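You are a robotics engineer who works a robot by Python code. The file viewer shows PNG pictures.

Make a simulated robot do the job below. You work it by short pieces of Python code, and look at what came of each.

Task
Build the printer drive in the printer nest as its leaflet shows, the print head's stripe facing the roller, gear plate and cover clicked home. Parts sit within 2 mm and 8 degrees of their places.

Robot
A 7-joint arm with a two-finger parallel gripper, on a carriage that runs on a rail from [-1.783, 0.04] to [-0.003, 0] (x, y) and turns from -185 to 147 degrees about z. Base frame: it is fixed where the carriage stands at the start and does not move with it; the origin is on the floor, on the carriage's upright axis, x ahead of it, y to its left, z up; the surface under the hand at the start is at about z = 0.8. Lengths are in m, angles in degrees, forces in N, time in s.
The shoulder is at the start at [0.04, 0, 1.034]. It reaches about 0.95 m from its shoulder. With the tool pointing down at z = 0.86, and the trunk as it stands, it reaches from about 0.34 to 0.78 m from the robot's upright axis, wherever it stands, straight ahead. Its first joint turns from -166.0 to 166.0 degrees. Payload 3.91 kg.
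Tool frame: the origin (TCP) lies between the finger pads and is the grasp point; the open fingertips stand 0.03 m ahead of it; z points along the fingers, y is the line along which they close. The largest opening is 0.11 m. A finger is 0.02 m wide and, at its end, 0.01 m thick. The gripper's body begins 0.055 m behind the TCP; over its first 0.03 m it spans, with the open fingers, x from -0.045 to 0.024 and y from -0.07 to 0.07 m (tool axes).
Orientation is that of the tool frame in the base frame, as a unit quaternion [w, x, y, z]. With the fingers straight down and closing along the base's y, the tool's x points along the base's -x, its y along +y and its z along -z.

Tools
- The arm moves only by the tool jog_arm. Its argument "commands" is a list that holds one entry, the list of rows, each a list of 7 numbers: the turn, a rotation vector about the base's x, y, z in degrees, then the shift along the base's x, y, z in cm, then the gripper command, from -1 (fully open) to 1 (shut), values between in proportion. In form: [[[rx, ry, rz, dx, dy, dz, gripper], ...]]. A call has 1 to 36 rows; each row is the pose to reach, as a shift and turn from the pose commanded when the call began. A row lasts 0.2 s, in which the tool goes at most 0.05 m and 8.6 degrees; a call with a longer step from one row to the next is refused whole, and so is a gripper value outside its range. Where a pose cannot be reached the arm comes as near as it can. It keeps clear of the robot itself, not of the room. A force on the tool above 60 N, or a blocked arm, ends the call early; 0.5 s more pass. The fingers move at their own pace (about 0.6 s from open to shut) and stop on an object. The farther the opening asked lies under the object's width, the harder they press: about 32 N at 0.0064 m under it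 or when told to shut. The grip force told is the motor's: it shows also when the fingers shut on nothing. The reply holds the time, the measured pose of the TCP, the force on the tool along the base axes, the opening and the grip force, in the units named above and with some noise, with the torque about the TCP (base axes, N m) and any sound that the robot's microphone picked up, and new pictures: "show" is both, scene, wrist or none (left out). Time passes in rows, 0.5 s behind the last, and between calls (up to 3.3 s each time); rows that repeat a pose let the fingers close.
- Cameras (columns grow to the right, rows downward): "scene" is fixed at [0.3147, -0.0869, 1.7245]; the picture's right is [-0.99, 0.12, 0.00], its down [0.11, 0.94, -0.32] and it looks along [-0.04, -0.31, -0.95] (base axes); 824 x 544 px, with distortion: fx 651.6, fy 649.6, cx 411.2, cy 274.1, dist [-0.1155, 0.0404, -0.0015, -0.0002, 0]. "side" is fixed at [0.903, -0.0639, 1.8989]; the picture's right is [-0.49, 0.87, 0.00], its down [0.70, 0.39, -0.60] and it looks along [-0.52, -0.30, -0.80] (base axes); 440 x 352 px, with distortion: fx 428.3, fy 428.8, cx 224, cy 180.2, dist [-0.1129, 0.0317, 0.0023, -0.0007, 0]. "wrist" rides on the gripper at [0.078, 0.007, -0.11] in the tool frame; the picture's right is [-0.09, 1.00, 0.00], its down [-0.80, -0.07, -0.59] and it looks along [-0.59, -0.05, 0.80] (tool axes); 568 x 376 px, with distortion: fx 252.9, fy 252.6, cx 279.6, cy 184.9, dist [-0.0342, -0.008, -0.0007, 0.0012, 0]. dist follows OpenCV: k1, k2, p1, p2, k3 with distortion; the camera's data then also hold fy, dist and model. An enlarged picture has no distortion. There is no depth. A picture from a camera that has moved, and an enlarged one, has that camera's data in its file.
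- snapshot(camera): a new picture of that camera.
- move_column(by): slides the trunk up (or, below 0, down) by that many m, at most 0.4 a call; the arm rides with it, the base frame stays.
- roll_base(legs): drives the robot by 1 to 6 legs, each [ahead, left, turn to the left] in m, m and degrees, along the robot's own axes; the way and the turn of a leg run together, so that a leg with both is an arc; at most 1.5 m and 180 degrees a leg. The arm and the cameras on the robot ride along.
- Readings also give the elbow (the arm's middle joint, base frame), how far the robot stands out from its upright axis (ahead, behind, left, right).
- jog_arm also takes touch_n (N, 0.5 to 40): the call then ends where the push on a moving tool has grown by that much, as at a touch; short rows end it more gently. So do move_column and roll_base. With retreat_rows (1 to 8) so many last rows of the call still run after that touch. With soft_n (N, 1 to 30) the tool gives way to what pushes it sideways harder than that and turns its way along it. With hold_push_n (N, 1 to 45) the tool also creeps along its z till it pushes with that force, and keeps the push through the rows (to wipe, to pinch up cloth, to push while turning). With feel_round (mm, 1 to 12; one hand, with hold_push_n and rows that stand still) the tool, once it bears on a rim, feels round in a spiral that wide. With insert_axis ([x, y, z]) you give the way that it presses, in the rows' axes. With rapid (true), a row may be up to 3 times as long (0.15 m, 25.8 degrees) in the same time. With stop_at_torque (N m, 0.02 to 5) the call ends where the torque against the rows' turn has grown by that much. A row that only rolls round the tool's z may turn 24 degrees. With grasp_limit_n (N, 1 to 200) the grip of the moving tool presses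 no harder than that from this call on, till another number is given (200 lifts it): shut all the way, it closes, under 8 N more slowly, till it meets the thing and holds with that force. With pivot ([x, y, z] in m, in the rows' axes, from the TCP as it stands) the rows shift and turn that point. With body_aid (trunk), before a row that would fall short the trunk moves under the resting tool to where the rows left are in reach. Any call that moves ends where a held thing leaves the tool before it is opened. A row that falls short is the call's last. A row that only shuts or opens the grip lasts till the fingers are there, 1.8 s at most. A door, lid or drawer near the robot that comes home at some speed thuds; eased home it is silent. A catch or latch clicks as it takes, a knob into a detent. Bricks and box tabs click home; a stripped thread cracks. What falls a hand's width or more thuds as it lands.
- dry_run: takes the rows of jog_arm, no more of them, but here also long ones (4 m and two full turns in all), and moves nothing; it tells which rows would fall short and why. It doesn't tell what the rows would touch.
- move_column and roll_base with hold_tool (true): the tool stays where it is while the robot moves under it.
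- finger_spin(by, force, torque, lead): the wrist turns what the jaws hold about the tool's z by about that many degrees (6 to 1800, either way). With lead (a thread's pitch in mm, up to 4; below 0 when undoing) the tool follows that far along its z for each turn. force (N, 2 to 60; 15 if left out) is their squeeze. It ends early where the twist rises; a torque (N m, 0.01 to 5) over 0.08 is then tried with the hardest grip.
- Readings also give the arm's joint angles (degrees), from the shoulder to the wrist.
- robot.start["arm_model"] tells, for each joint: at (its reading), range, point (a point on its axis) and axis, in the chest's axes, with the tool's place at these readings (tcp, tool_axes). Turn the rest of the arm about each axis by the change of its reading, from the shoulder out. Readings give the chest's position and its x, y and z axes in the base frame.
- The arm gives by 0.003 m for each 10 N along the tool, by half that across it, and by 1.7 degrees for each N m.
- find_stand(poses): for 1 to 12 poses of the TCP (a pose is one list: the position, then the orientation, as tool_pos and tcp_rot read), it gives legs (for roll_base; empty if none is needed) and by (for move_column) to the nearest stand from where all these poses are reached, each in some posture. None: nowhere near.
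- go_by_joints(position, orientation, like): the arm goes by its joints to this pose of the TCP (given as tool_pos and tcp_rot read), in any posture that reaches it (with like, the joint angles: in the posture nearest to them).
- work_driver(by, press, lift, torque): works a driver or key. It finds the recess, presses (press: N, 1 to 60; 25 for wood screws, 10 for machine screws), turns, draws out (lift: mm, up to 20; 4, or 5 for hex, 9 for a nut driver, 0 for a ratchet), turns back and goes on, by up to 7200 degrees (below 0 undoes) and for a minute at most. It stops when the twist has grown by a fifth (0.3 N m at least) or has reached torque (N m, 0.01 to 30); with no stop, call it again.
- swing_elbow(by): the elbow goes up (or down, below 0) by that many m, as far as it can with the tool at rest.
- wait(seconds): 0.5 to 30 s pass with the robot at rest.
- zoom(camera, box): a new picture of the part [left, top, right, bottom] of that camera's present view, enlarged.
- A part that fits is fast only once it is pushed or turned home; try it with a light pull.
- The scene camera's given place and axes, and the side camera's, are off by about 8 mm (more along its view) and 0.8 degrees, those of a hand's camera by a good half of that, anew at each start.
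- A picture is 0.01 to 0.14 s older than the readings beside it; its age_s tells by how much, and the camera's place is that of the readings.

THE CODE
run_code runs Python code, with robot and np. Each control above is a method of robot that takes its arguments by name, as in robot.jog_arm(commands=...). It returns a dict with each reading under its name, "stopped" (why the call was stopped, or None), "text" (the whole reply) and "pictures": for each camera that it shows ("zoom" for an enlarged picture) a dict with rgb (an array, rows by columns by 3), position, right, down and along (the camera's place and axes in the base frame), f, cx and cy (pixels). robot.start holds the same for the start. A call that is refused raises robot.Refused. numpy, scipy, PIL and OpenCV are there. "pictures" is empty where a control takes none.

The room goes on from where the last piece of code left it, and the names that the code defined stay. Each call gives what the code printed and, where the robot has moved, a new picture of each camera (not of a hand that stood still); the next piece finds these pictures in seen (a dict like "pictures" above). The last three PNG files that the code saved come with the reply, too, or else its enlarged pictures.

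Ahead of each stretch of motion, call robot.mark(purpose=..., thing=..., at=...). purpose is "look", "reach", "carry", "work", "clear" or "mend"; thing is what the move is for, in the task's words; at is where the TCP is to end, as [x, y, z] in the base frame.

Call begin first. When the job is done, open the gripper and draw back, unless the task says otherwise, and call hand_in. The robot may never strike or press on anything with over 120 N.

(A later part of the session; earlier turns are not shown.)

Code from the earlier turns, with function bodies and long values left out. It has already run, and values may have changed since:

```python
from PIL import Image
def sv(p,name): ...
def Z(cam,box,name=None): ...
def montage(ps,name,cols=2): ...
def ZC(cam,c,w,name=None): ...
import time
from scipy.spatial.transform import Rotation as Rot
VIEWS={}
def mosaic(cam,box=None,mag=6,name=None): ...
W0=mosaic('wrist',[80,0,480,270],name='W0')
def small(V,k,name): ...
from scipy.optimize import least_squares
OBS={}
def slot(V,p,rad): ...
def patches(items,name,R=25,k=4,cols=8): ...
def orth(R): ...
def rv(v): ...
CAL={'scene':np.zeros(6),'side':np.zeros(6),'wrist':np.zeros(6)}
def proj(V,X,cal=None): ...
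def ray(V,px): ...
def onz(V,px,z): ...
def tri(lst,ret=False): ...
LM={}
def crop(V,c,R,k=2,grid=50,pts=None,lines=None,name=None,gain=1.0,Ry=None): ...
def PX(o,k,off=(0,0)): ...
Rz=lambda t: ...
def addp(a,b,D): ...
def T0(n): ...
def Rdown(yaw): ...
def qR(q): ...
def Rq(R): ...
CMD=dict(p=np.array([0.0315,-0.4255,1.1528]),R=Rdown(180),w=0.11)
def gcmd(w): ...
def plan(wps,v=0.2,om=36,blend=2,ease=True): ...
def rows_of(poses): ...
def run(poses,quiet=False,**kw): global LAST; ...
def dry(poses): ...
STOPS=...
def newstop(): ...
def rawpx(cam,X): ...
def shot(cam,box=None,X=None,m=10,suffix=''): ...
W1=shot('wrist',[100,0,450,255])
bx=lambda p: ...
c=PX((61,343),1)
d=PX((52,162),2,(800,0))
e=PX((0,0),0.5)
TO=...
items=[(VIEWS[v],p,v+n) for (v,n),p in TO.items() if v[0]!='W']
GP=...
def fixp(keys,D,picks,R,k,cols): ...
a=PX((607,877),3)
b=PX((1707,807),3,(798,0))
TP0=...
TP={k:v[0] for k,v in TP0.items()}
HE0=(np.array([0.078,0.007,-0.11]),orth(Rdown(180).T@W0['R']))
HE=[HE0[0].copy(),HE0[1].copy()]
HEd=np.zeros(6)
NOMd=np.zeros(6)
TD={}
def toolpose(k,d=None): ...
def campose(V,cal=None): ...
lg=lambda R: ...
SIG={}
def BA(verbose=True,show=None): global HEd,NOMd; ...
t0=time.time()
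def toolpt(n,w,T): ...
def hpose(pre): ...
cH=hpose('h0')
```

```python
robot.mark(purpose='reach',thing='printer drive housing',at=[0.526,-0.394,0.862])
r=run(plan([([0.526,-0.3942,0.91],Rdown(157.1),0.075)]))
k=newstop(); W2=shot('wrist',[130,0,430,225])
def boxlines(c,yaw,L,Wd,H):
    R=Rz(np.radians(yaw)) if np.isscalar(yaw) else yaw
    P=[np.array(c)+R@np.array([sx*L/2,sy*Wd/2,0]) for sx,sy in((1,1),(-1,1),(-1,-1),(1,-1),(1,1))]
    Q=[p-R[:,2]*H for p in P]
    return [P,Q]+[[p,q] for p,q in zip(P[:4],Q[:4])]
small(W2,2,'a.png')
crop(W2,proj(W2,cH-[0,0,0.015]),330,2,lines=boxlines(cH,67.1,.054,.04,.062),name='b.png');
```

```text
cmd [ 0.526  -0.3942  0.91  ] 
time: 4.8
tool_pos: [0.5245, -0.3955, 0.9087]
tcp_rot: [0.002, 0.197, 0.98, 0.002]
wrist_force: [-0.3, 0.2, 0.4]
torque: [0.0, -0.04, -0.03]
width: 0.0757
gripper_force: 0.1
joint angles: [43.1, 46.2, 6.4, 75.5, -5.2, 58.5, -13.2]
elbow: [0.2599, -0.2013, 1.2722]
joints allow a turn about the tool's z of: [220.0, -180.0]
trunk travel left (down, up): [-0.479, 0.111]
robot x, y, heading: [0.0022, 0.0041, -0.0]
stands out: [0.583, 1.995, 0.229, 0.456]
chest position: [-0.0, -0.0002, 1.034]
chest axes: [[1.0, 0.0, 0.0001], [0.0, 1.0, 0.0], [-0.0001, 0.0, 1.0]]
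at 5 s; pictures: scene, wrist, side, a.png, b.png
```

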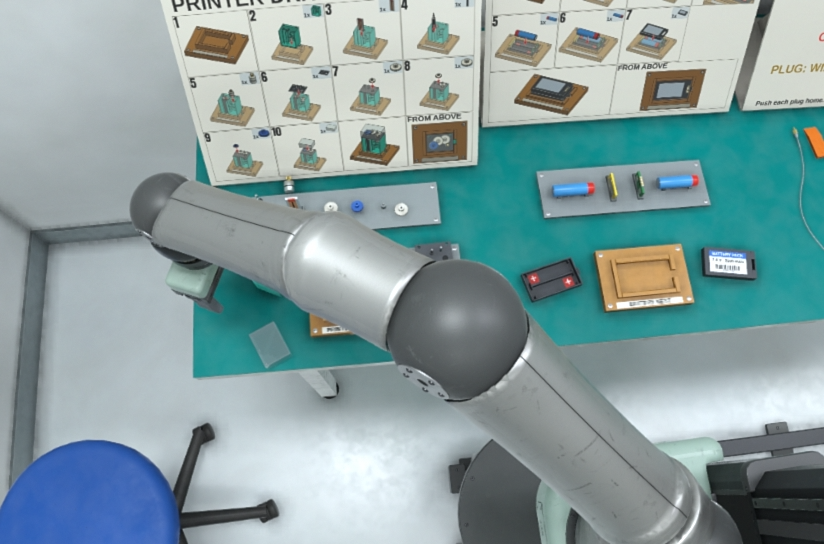

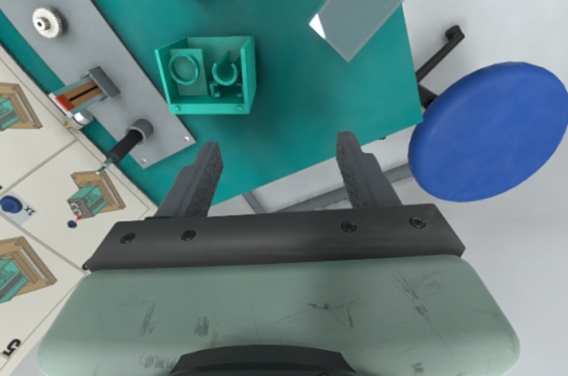

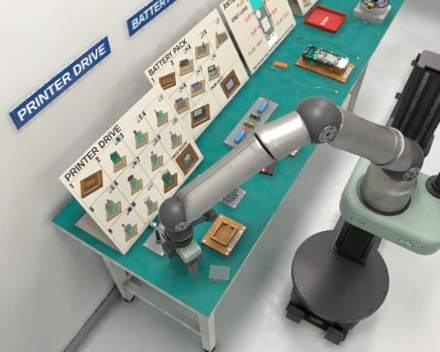

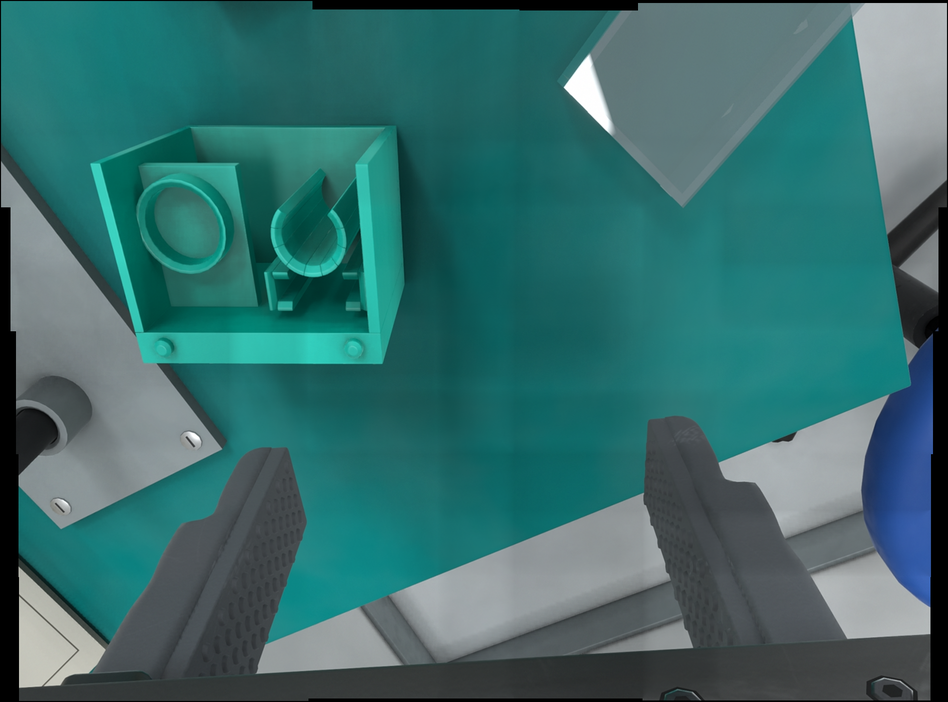

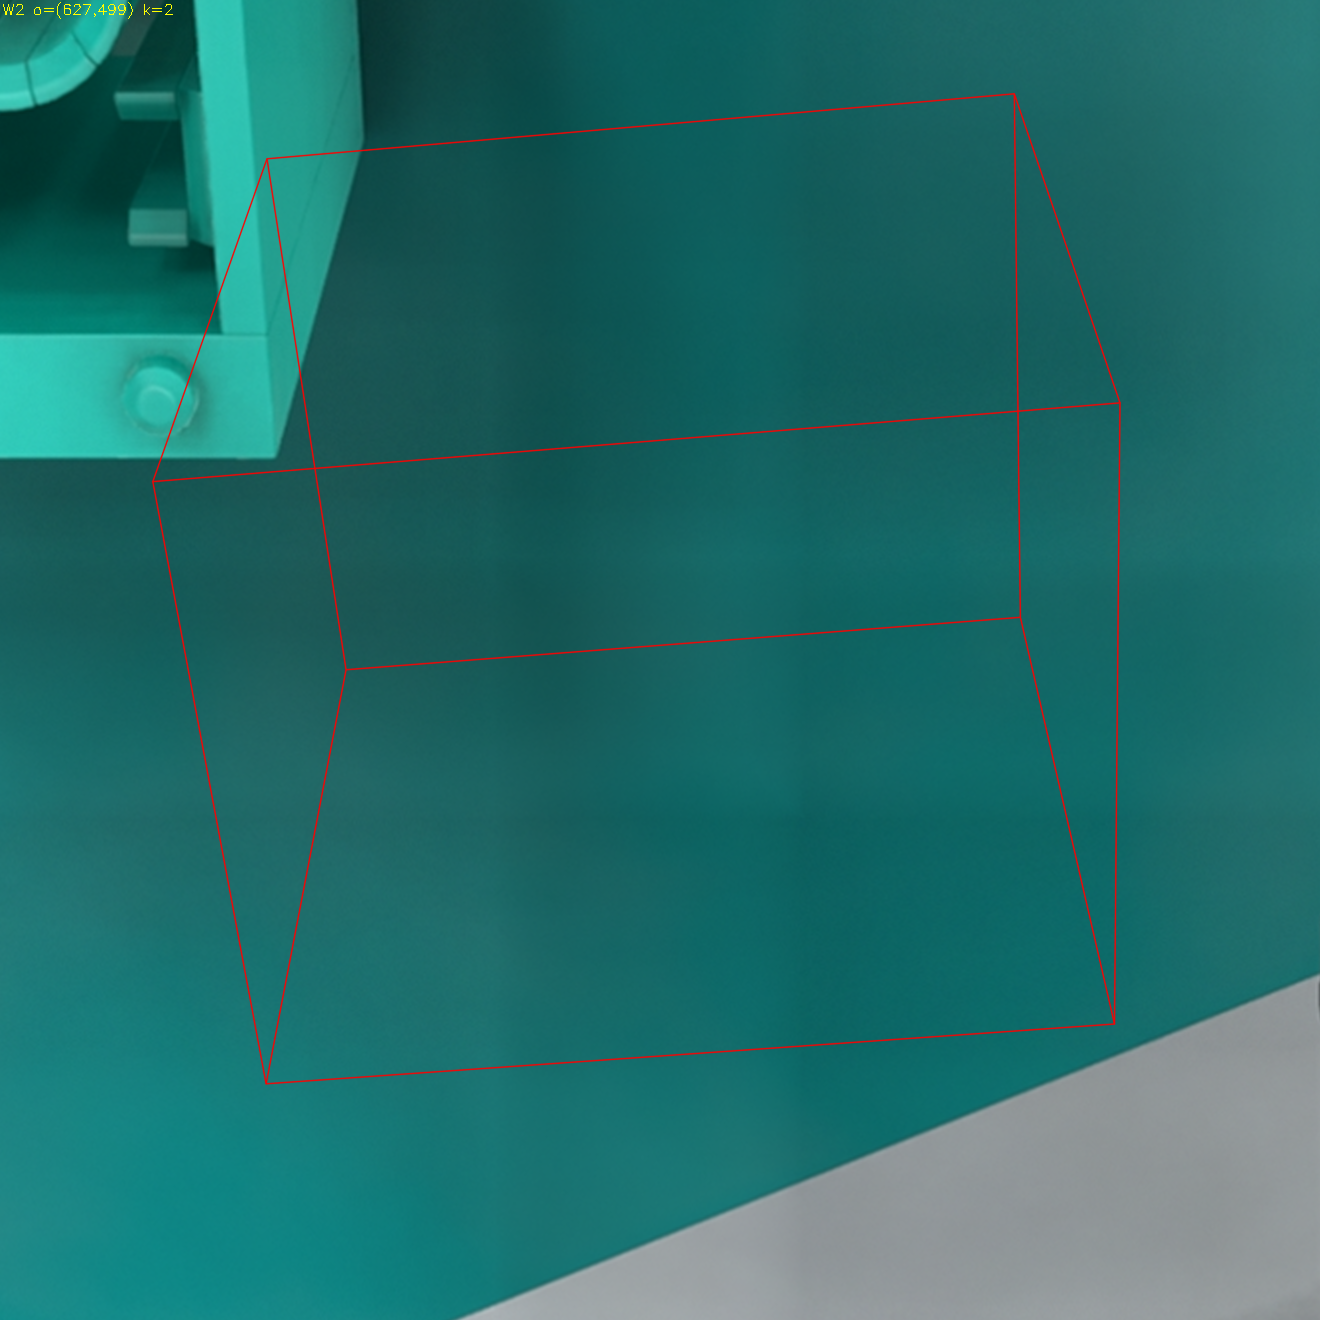

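```python
def autoslots(V,names,show=None,init=None):
    it=[]
    for n in names:
        p=proj(V,LM[n]) if init is None or n not in init else np.array(init[n],float)
        rad=V['f']*0.0033/np.linalg.norm(campose(V)[0]-LM[n])
        OBS[V['name'],n]=slot(V,p,rad*0.85); it.append((V,OBS[V['name'],n],V['name']+n))
    if show: patches(it,show,R=30,k=3)
autoslots(W2,['T1','T4'],'c.png',{'T1':(123,1014),'T4':(383,881)})
D2=shot('side',X=[[0.478,-0.417,0.86]])
crop(W2,(500,490),350,2.2,name='a.png',Ry=270)
montage([crop(D2,proj(D2,[0.478,-0.417,0.85]),100,4),crop(W2,(580,970),100,4,gain=1.5),crop(W2,(1310,920),100,4,gain=1.5)[:,200:600]],'b.png',3)
```

```text
at 5 s; pictures: c.png, a.png
```

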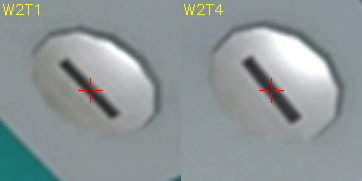

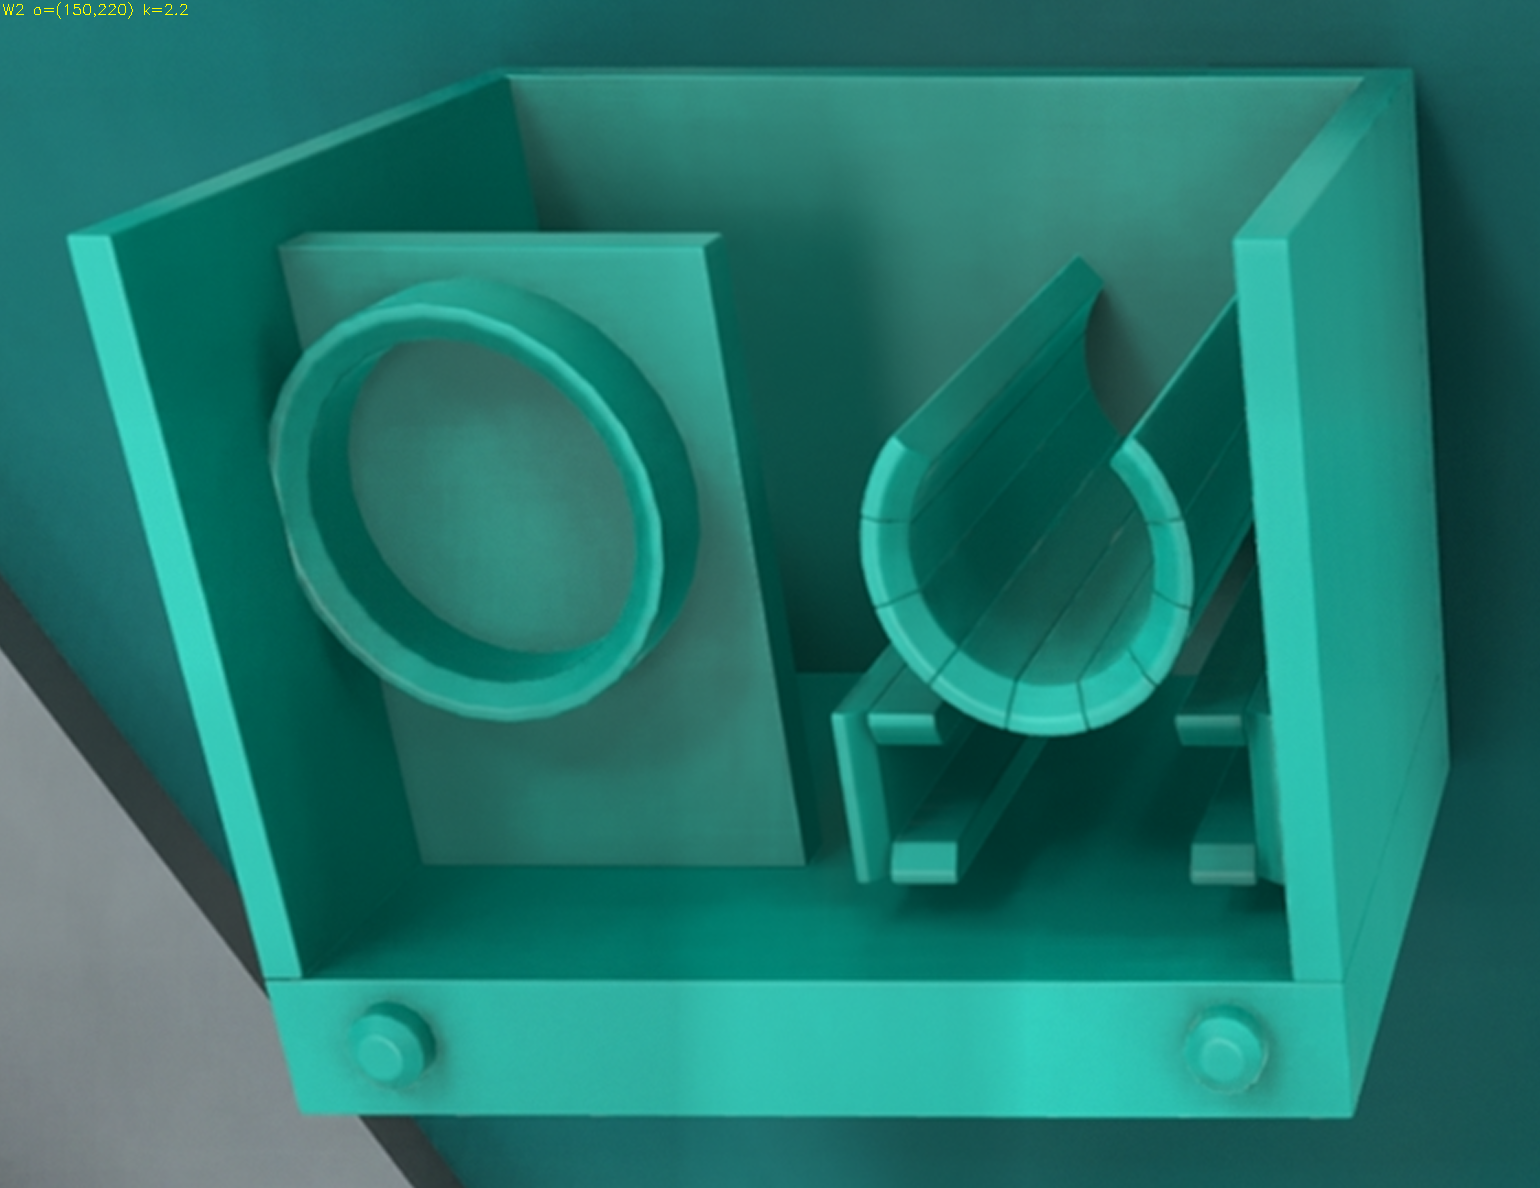

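```python
def hcat(ims,name):
    h=max(i.shape[0] for i in ims); Image.fromarray(np.hstack([np.pad(i,((0,h-i.shape[0]),(0,0),(0,0))) for i in ims])).save(name)
hcat([crop(D2,proj(D2,[0.478,-0.417,0.85]),100,4),crop(W2,(590,970),50,4,gain=1.5,Ry=100),crop(W2,(1300,920),50,4,gain=1.5,Ry=100)],'b.png')
```

```text
at 5 s; pictures: b.png
```

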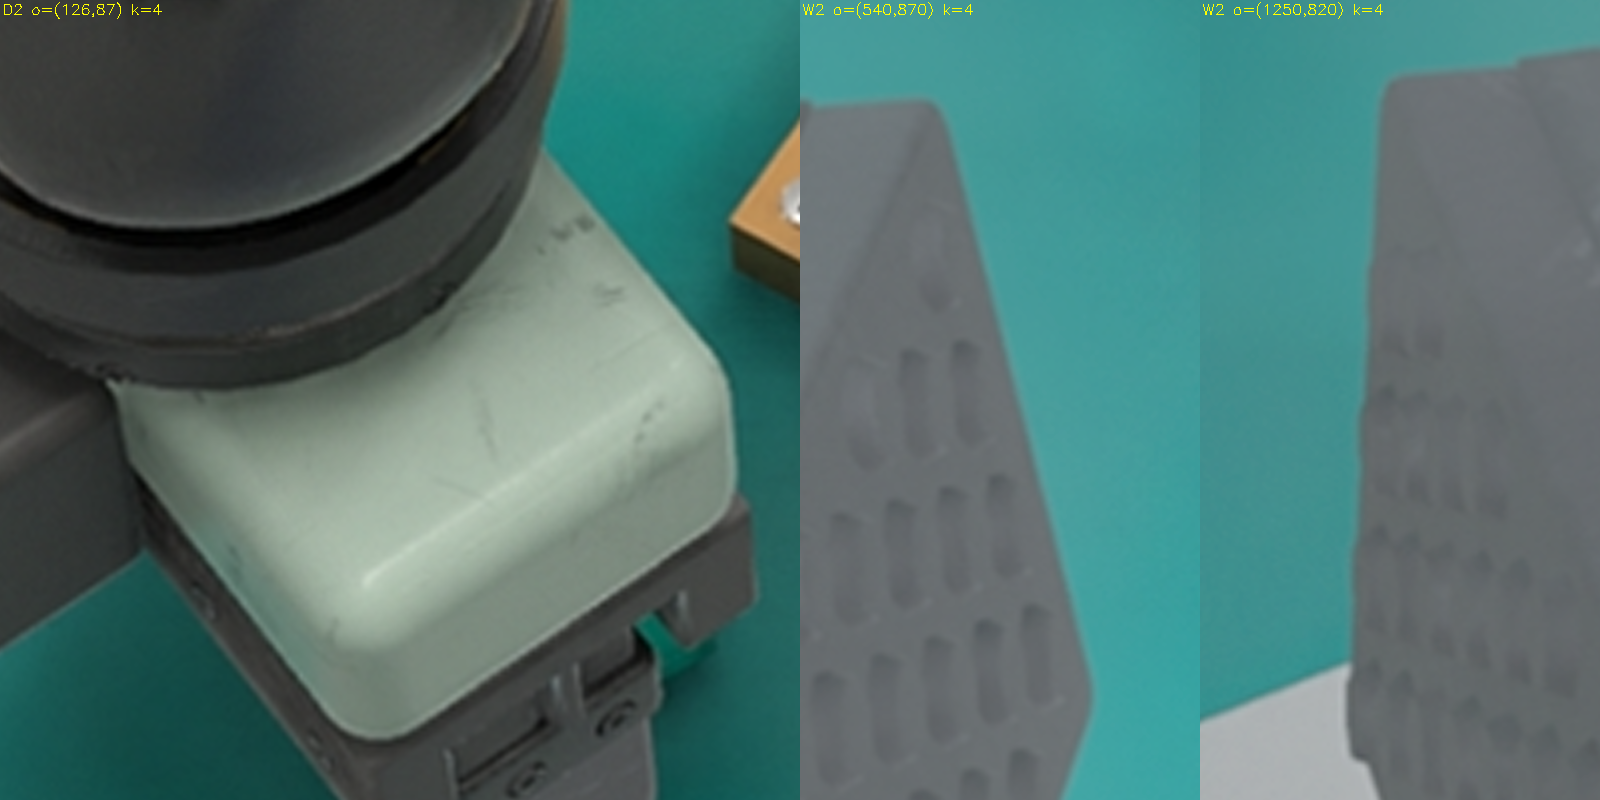

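```python
a=PX((126,87),4); TO['D2','fP-']=a(527,783); TO['D2','fP+']=a(620,717)
a=PX((540,870),4,(800,0)); b=PX((1250,820),4,(1200,0))
TO['W2','cM+']=a(940,97); TO['W2','cM-']=a(1097,697); TO['W2','cP+']=b(1382,79)
STOPS[2]['w']=0.0752
BA(show=3)
HM={'BR':(-27,-20,0),'BL':(27,-20,0),'FR':(-27,20,0),'FL':(27,20,0),'FLb':(27,20,-62),'FRb':(-27,20,-62),'BLb':(27,-20,-62)}
HM={k:np.array(v)/1000 for k,v in HM.items()}
def fitpose(obs,p0,R0,free=(0,1,2,3,4,5),verbose=True):
    free=list(free)
    def full(x): d=np.zeros(6); d[free]=x; return np.array(p0)+d[:3],rv(d[3:])@R0
    def f(x):
        p,R=full(x); return np.concatenate([proj(V,p+R@X)-px for V,X,px in obs])
    o=least_squares(f,np.zeros(len(free)),x_scale=0.001); p,R=full(o.x)
    if verbose: print('fit',p*1000,'rpy',Rot.from_matrix(R).as_euler('xyz',degrees=True),'rms',np.sqrt((o.fun**2).mean()).round(2))
    return p,R
a=PX((150,220),2.2)
ob=[(W2,HM[n],a(*p)) for n,p in {'FR':(67,235),'FL':(1286,240),'BL':(1353,1117),'BR':(301,1114),'FLb':(1412,69),'FRb':(496,67),'BLb':(1449,768)}.items()]
pH,RH=fitpose(ob,cH,Rz(np.radians(67)))
pH2,RH2=fitpose(ob,cH,Rz(np.radians(67)),(0,1,2,5))
def onplane(V,px,p,R,z):
    c,d=ray(V,px); c=(c-p)@R; d=d@R; return (c+d*(z-c[2])/d[2])
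for n,p,z in [('gR_out_f',(832,714),-8.5),('gR_out_b',(859,882),-8.5),('gR_in_top',(869,713),-8.5),('gRf_lip',(933,713),-8.5),('gRf_in',(943,744),-10),('gRb_in',(956,843),-10),('gRb_out',(957,882),-8.5),('gRb_c',(892,882),-8.5),('gLf_lip',(1176,715),-8.5),('gLf_in',(1183,745),-10),('gLf_c',(1241,715),-8.5),('gLb_in',(1193,845),-10),('gLb_c',(1255,883),-8.5),('wallin',(302,978),0),('wallin2',(1294,980),0),('shelf',(703,247),-18),('shelfb',(806,865),-18),('pinR',(379,1060),2.5),('pinL',(1221,1061),2.5)]:
    print(n,onplane(W2,a(*p),pH,RH,z/1000)*1000)
def circ(c,r,n=48,R=None,p=None):
    t=np.linspace(0,2*np.pi,n+1); X=np.array(c)+r*np.c_[np.cos(t),np.sin(t),0*t]
    return X if R is None else p+X@R.T
def fitcirc(P):
    P=np.array(P)[:,:2]; A=np.c_[2*P,np.ones(len(P))]; s=np.linalg.lstsq(A,(P**2).sum(1),rcond=None)[0]; return s[:2]*1000,np.sqrt(s[2]+s[0]**2+s[1]**2)*2000
for n,ps,z in[('sleeve out',[(861,518),(876,608),(931,686),(1007,729),(1089,730),(1159,686),(1191,608),(1185,519)],-6),('sleeve in',[(909,521),(920,591),(960,649),(1017,681),(1080,681),(1131,649),(1155,592),(1149,523)],-7.7),('cup out',[(271,440),(420,304),(662,560),(510,721),(330,640),(600,400)],-11.5),('cup in',[(308,460),(430,338),(638,540),(505,682),(590,420),(365,615)],-13),('cup floor',[(349,440),(380,560),(450,630),(530,652),(580,647)],-18)]:
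    print(n,fitcirc([onplane(W2,a(*p),pH,RH,z/1000) for p in ps]))
print(toolpose(2)[0],CMD['p'])
```

```text
scene [  3.7996 -15.6878   4.6178] [-0.5225  0.259  -0.089 ]
side [ -3.2012  -2.3911 -10.5437] [-0.4297  0.2129 -0.3893]
HE [  80.7726    9.4951 -118.1352] [-0.056  -0.3153 -0.3635] sd [0.2006 0.0659 1.1018] {'sx': np.float64(23.47), 'sy1': np.float64(25.09), 'sy2': np.float64(45.73), 'sz': np.float64(-63.84), 'fx': np.float64(5.51), 'fy': np.float64(16.36), 'fz': np.float64(-48.5), 'ca': np.float64(9.63), 'cl': np.float64(30.49), 'cy': np.float64(0.88)}
{'S0': 0.2, 'D0': 0.3, 'W0': 0.6, 'W1': 0.2, 'W2': 0.2, 'W0cM-': 1.6, 'W0cP+': 0.9, 'W0cP-': 1.4, 'W2cM+': 1.4, 'W2cM-': 1.0, 'W2cP+': 1.0}
N1 [ 0.4156 -0.4019  0.8133] sd [0.4861 0.4893 1.1997] N size 0.09571 0.07582 0.28552
0 -rd [-0.67 -0.14 -0.21] [ 0.24 -0.07 -0.19] -cmd [ 0.73 -0.04  0.19] [ 0.24 -0.07 -0.08] -cam [ 1.21 -0.62 -0.13] [ 0.13 -0.03  0.05]
1 -rd [-1.27  0.85  0.49] [ 0.28 -0.05  0.04] -cmd [-0.77  1.05 -0.31] [ 0.07  0.09 -0.17] -cam [ 0.91 -1.63 -1.  ] [ 0.11  0.07 -0.08]
2 -rd [0.82 0.55 0.47] [ 0.01  0.08 -0.02] -cmd [-0.68 -0.75 -0.83] [ 0.19 -0.19  0.14] -cam [-0.37  0.24 -0.29] [-0.15 -0.06 -0.08]
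fit [ 469.8658 -418.4224  860.8894] rpy [ 0.1816 -0.0678 62.1445] rms 0.39
fit [ 469.8164 -418.3466  860.9608] rpy [ 0.      0.     62.1642] rms 0.73
gR_out_f [ 1.2457 -2.4484 -8.5   ]
gR_out_b [  1.269  -10.7874  -8.5   ]
gR_in_top [ 3.115 -2.395 -8.5  ]
gRf_lip [ 6.3342 -2.386  -8.5   ]
gRf_in [  6.2587  -4.2974 -10.    ]
gRb_in [  6.2158  -9.2445 -10.    ]
gRb_out [  6.3463 -10.772   -8.5   ]
gRb_c [  2.9789 -10.7822  -8.5   ]
gLf_lip [18.5414 -2.4482 -8.5   ]
gLf_in [ 18.4887  -4.3117 -10.    ]
gLf_c [21.8089 -2.4391 -8.5   ]
gLb_in [ 18.4984  -9.3095 -10.    ]
gLb_c [ 21.7715 -10.7761  -8.5   ]
wallin [-25.1456 -12.9655   0.    ]
wallin2 [ 24.6055 -12.9071   0.    ]
shelf [ -4.042   16.9916 -18.    ]
shelfb [ -4.0476 -12.8583 -18.    ]
pinR [-21.244  -16.2296   2.5   ]
pinL [ 20.9769 -16.1401   2.5   ]
sleeve out (array([12.573 ,  5.2469]), np.float64(15.973676731831338))
sleeve in (array([12.4924,  5.1587]), np.float64(12.004128061299168))
cup out (array([-16.2712,   5.8225]), np.float64(19.173137952478008))
cup in (array([-16.3124,   5.8078]), np.float64(16.031503343298272))
cup floor (array([-16.4538,   5.6476]), np.float64(15.277416769913756))
[ 0.5253 -0.395   0.9092] [ 0.526  -0.3942  0.91  ]
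at 5 s; pictures: none, as the robot has not moved
```

```python
g=np.array([0.4704,-0.4180,0.864])
robot.mark(purpose='reach',thing='printer drive housing',at=g.tolist())
r=run(plan([([g[0],g[1],0.908],Rdown(152.1),0.075,0.12),(g,None,None,0.08)],blend=1.5))
k=newstop(); W3=shot('wrist',[130,60,430,225])
crop(W3,proj(W3,pH-[0,0,0.015]),520,1.2,lines=boxlines(pH,RH,.054,.04,.062),name='b.png',Ry=400);
```

```text
cmd [ 0.4704 -0.418   0.864 ] 
time: 6.5
tool_pos: [0.4704, -0.4191, 0.8633]
tcp_rot: [-0.002, 0.24, 0.971, 0.0]
wrist_force: [-0.1, 0.1, -0.3]
torque: [0.02, -0.04, 0.0]
width: 0.0757
gripper_force: 0.0
joint angles: [47.1, 46.3, 4.4, 83.4, -4.2, 50.7, -13.6]
elbow: [0.248, -0.2201, 1.269]
joints allow a turn about the tool's z of: [220.0, -190.0]
trunk travel left (down, up): [-0.479, 0.111]
robot x, y, heading: [0.0022, 0.0041, -0.0]
stands out: [0.53, 1.995, 0.229, 0.481]
chest position: [0.0002, -0.0004, 1.034]
chest axes: [[1.0, 0.0, -0.0001], [0.0, 1.0, 0.0001], [0.0001, -0.0001, 1.0]]
at 7 s; pictures: scene, wrist, side, b.png
```

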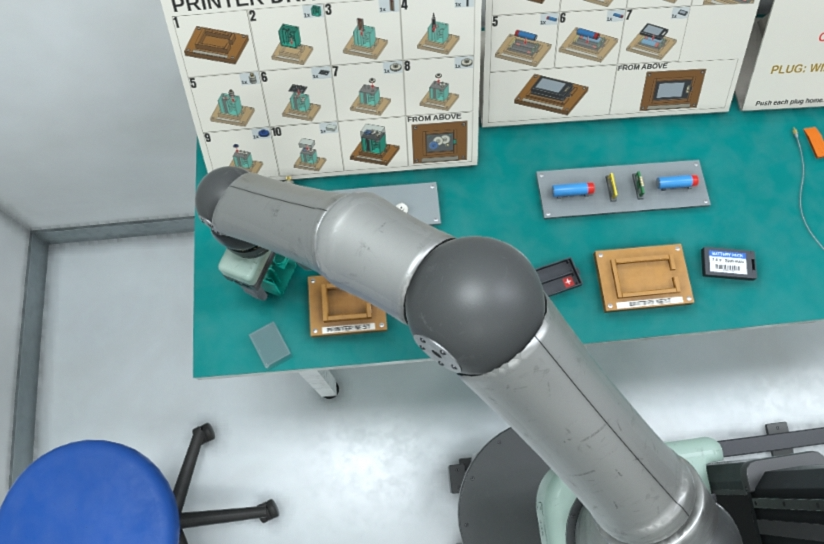

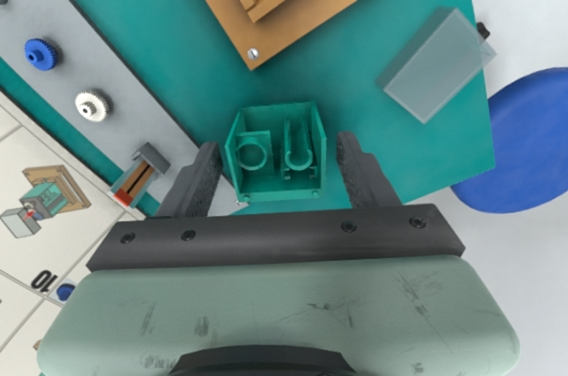

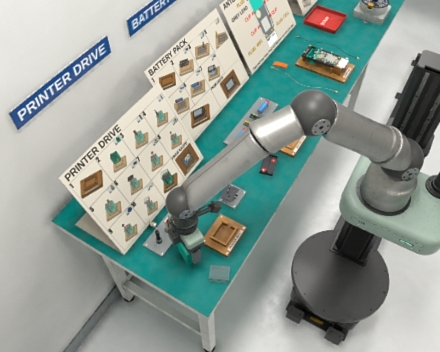

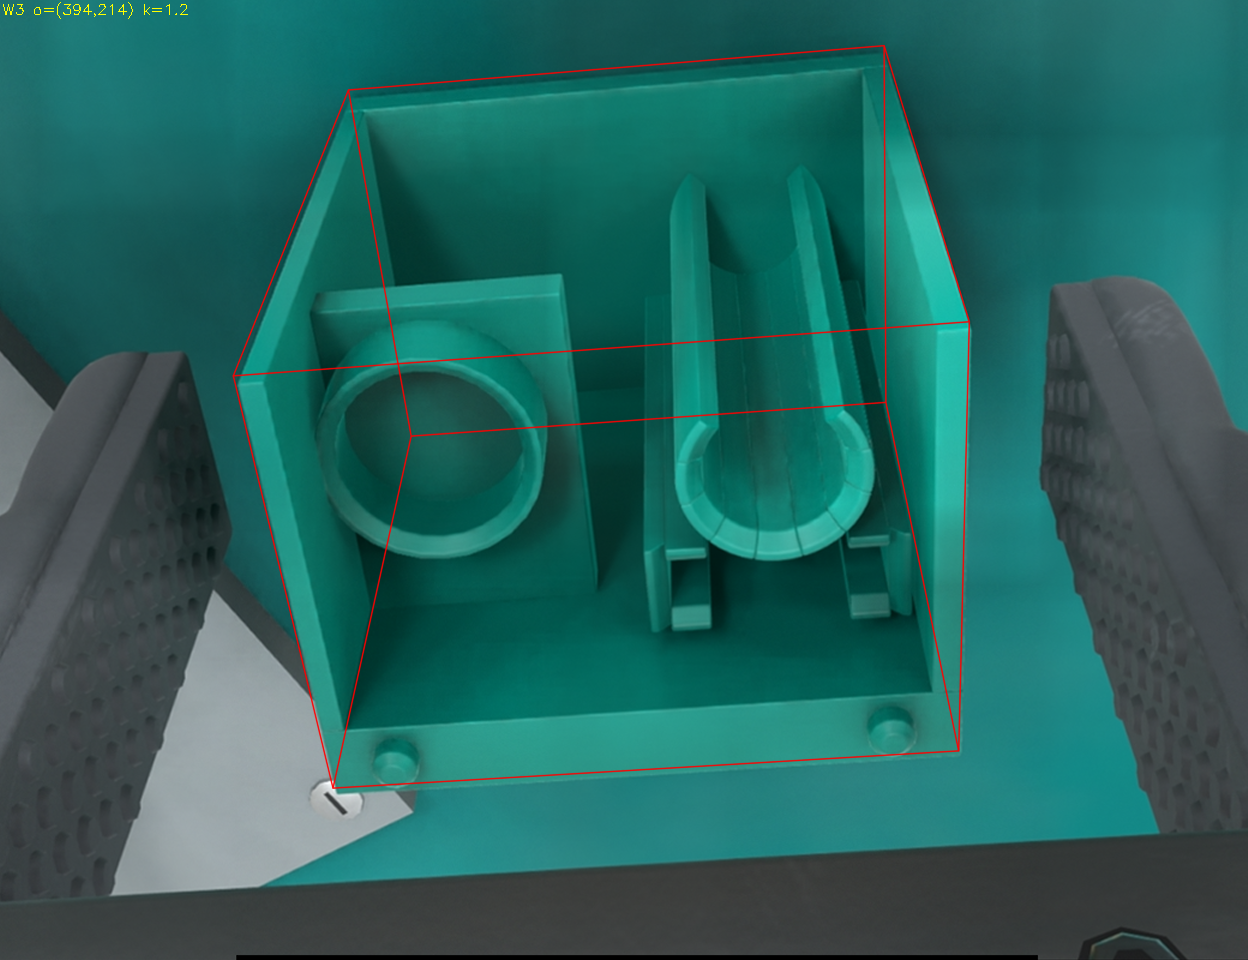

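```python
def grip(w,n=1,**kw):
    return run([(CMD['p'].copy(),CMD['R'].copy(),w)]*n,**kw)
def brief(r): print('t',r['time'],'pos',r['tool_pos'],'F',r['wrist_force'],'T',r['torque'],'w',r['width'],'gf',r['gripper_force'],{k:v for k,v in r.items() if k not in robot.start and 'allow' not in k})
def nest():
    c=np.mean([LM['N%d'%i] for i in(1,2,3,4)],0); u=LM['N1']-LM['N2']+LM['N4']-LM['N3']; return c,np.degrees(np.arctan2(u[1],u[0]))
cN,yN=nest(); print(cN,yN)
r=grip(0,grasp_limit_n=20,quiet=True); brief(r)
if 0.049<r['width']<0.056:
    robot.mark(purpose='carry',thing='printer drive housing',at=[cN[0],cN[1],0.876])
    r=run(plan([([g[0],g[1],0.912],None,None,0.12),([cN[0]+0.0005,cN[1],0.905],Rdown(90+yN),None),([cN[0]+0.0005,cN[1],0.894],None,None,0.06)]),quiet=True); brief(r)
    k=newstop(); W4=shot('wrist',[130,0,430,225])
    small(W4,1,'a.png')
```

```text
[ 0.3687 -0.3628  0.8133] -1.4066549695549204
t 7.7 pos [0.4704, -0.4189, 0.8637] F [-0.4, 0.0, 0.1] T [0.04, 0.0, 0.01] w 0.0532 gf 18.7 {'mean force': [0.06, -0.06, 0.03]}
t 10.8 pos [0.3695, -0.3642, 0.8941] F [-0.4, -0.8, 0.6] T [0.01, 0.01, 0.01] w 0.0532 gf 18.9 {}
at 11 s; pictures: scene, wrist, side, a.png
```

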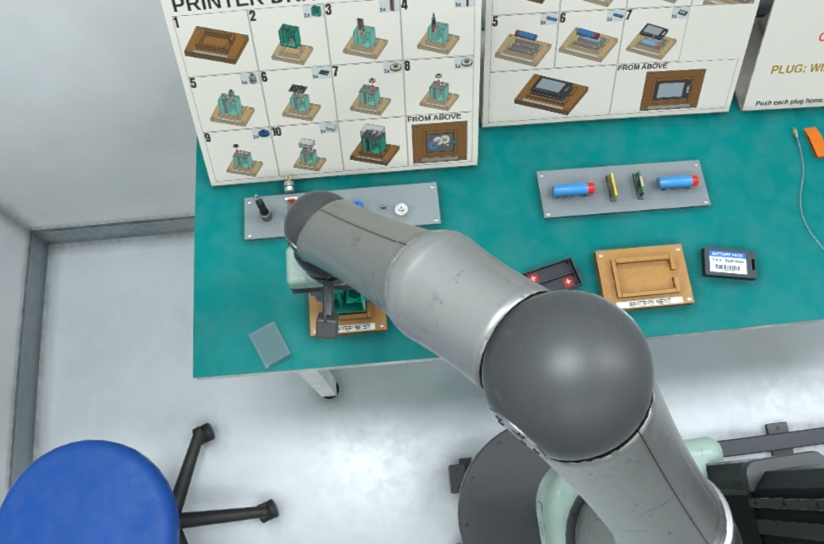

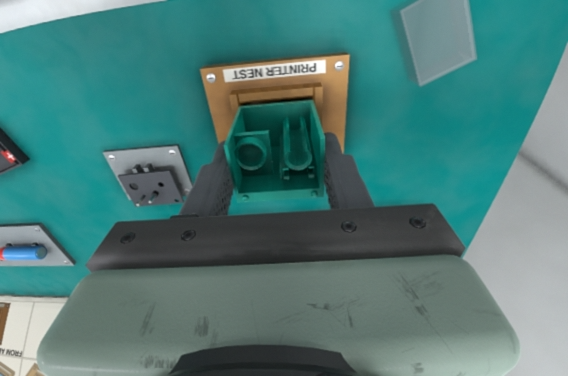

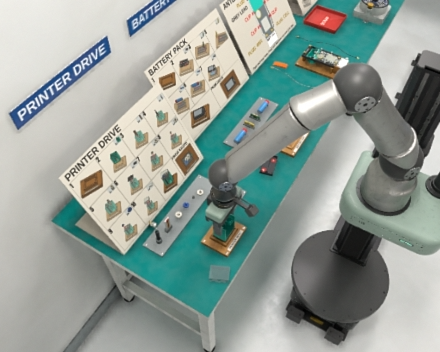

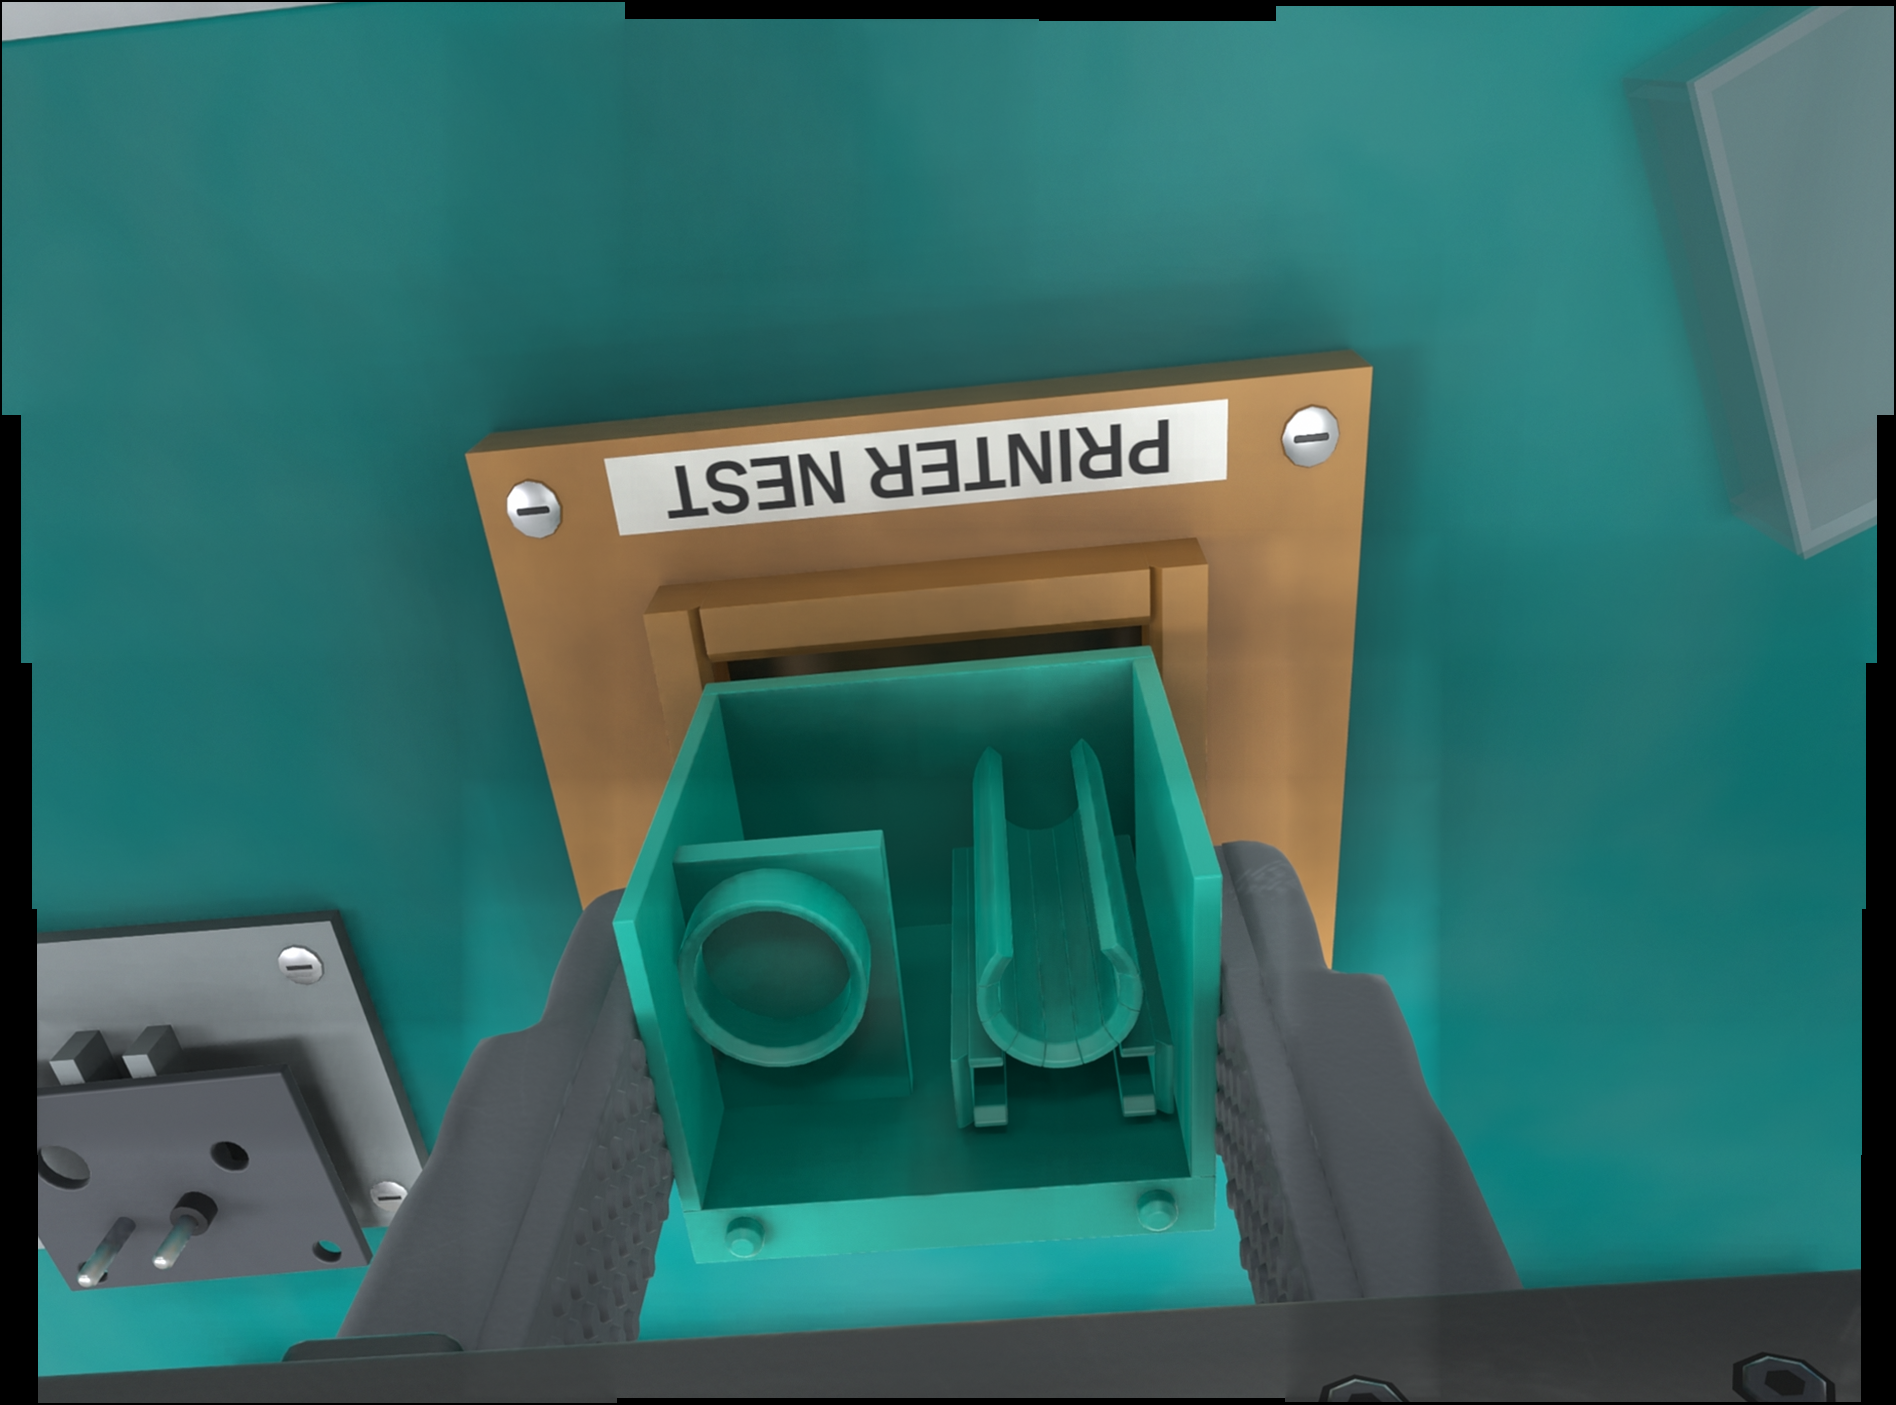

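```python
autoslots(W4,['N3','N4','G4','G1'],None,{'N3':(533,511),'N4':(1311,437),'G4':(299,967),'G1':(389,1197)})
W4b=shot('wrist',[0,130,200,270],suffix='b'); autoslots(W4b,['G3','B4'],'c.png')
autoslots(W3,['T4'],None)
a=PX((394,214),1.2)
for n,p in {'FR':(237,384),'FL':(971,328),'BL':(960,755),'BR':(337,794)}.items(): OBS['W3','h1'+n]=a(*p)
a=PX((150,220),2.2)
for n,p in {'FR':(67,235),'FL':(1286,240),'BL':(1353,1117),'BR':(301,1114)}.items(): OBS['W2','h1'+n]=a(*p)
D4=shot('side',X=[[0.37,-0.36,0.84]]); S4=shot('scene',X=[[0.37,-0.35,0.84]])
BA(show=5)
cN,yN=nest(); print(cN,yN)
ob=[(W4,HM[n],np.array(p)) for n,p in {'FR':(614,923),'FL':(1221,875),'BL':(1213,1229),'BR':(696,1263),'FLb':(1151,646),'FRb':(707,684)}.items()]
pH,RH=fitpose(ob,cN+[0,0,0.08],Rz(0))
print('bottom',(pH-RH[:,2]*0.062-cN)*1000)
tp,tR=toolpose(4); print('in hand',(pH-tp)@tR*1000,np.degrees(lg(tR.T@RH@Rdown(90))))
hcat([crop(D4,proj(D4,pH-[0,0,.04]),130,3,lines=boxlines(pH,RH,.054,.04,.062)),crop(S4,proj(S4,pH-[0,0,.04]),195,2,lines=boxlines(pH,RH,.054,.04,.062))],'a.png')
```

```text
scene [  3.3133 -16.736    4.1859] [-0.583   0.2816 -0.0792]
side [ -4.4319  -3.074  -11.2725] [-0.4619  0.2595 -0.412 ]
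HE [  80.7665    9.4701 -118.5627] [ 0.0227 -0.3041 -0.3637] sd [0.1917 0.0647 1.1024] {'sx': np.float64(23.53), 'sy1': np.float64(25.1), 'sy2': np.float64(45.74), 'sz': np.float64(-64.17), 'fx': np.float64(5.51), 'fy': np.float64(16.37), 'fz': np.float64(-48.86), 'ca': np.float64(9.65), 'cl': np.float64(30.54), 'cy': np.float64(1.0)}
{'S0': 0.3, 'D0': 0.3, 'W0': 0.6, 'W1': 0.3, 'W2': 0.2, 'W4': 0.5, 'W4b': 0.4, 'W3': 0.2, 'W0cM-': 1.5, 'W0cP+': 0.8, 'W0cP-': 1.3, 'W2cM+': 1.2, 'W2cM-': 0.9, 'W2cP+': 0.9}
N1 [ 0.4158 -0.402   0.8133] sd [0.3629 0.3669 1.1509] N size 0.09577 0.07584 0.28571
0 -rd [-0.56 -0.49 -0.31] [ 0.27 -0.13 -0.22] -cmd [ 0.84 -0.39  0.09] [ 0.27 -0.13 -0.11] -cam [ 1.2  -1.05 -0.33] [ 0.12 -0.03  0.05]
1 -rd [-1.03  0.56  0.28] [ 0.3  -0.11  0.04] -cmd [-0.53  0.76 -0.52] [ 0.09  0.04 -0.18] -cam [ 1.01 -1.99 -1.31] [ 0.11  0.08 -0.05]
2 -rd [1.18 0.43 0.39] [ 0.04  0.05 -0.05] -cmd [-0.32 -0.87 -0.91] [ 0.22 -0.22  0.11] -cam [-0.1   0.05 -0.42] [-0.14 -0.02 -0.08]
3 -rd [-0.35 -0.05 -0.41] [ 0.08 -0.07 -0.06] -cmd [-0.35 -1.15 -1.11] [0.14 0.15 0.07] -cam [0.08 0.19 0.18] [-0.15 -0.05 -0.  ]
4 -rd [-0.93  1.03  0.61] [-0.08 -0.23  0.02] -cmd [-0.68 -0.36  0.71] [ 0.17 -0.15 -0.03] -cam [0.86 0.23 0.67] [ 0.01 -0.16 -0.05]
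[ 0.3688 -0.3629  0.8133] -1.399990046852432
fit [ 368.567  -363.2367  891.8486] rpy [ 0.1806 -0.0723 -1.4009] rms 0.57
bottom [-0.1986 -0.1652 16.5227]
in hand [-0.0781 -0.0115  2.8573] [ 0.0731  0.0118 -0.0382]
at 11 s; pictures: c.png, a.png
```

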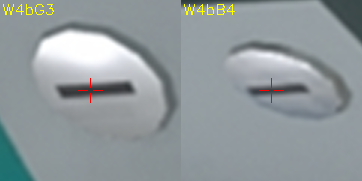

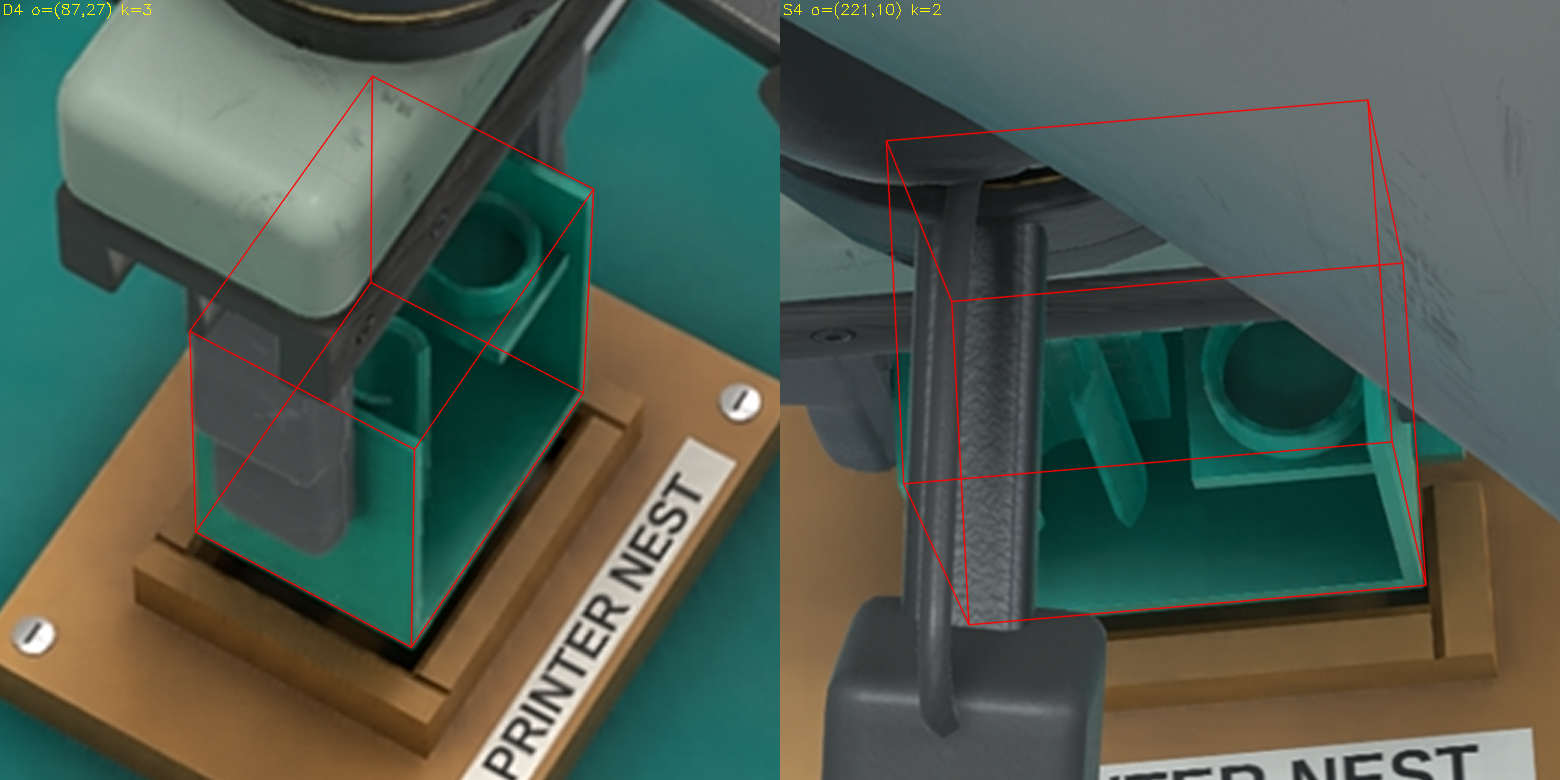

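```python
def resync(r):
    CMD['p']=np.array(r['tool_pos'])
p0=CMD['p']+[0.0002,0.0002,0]
r=run(plan([(p0-[0,0,0.005],None,None,0.025),(p0-[0,0,0.019],None,None,0.015)],blend=1),touch_n=6)
```

```text
cmd [ 0.3694 -0.3626  0.875 ] 
time: 12.4
tool_pos: [0.3699, -0.3631, 0.8754]
tcp_rot: [0.0, 0.715, 0.699, 0.001]
wrist_force: [-0.5, 0.2, 5.6]
torque: [0.05, -0.09, 0.04]
width: 0.0532
gripper_force: 18.7
joint angles: [40.5, 32.4, -9.2, 108.7, 7.8, 39.6, 37.0]
elbow: [0.2159, -0.1579, 1.3368]
joints allow a turn about the tool's z of: [180.0, -270.0]
trunk travel left (down, up): [-0.479, 0.111]
robot x, y, heading: [0.0022, 0.0041, -0.0]
stands out: [0.427, 1.995, 0.229, 0.424]
chest position: [-0.0001, -0.0002, 1.034]
chest axes: [[1.0, 0.0, 0.0002], [0.0, 1.0, -0.0001], [-0.0002, 0.0001, 1.0]]
at 12 s; pictures: scene, wrist, side
```

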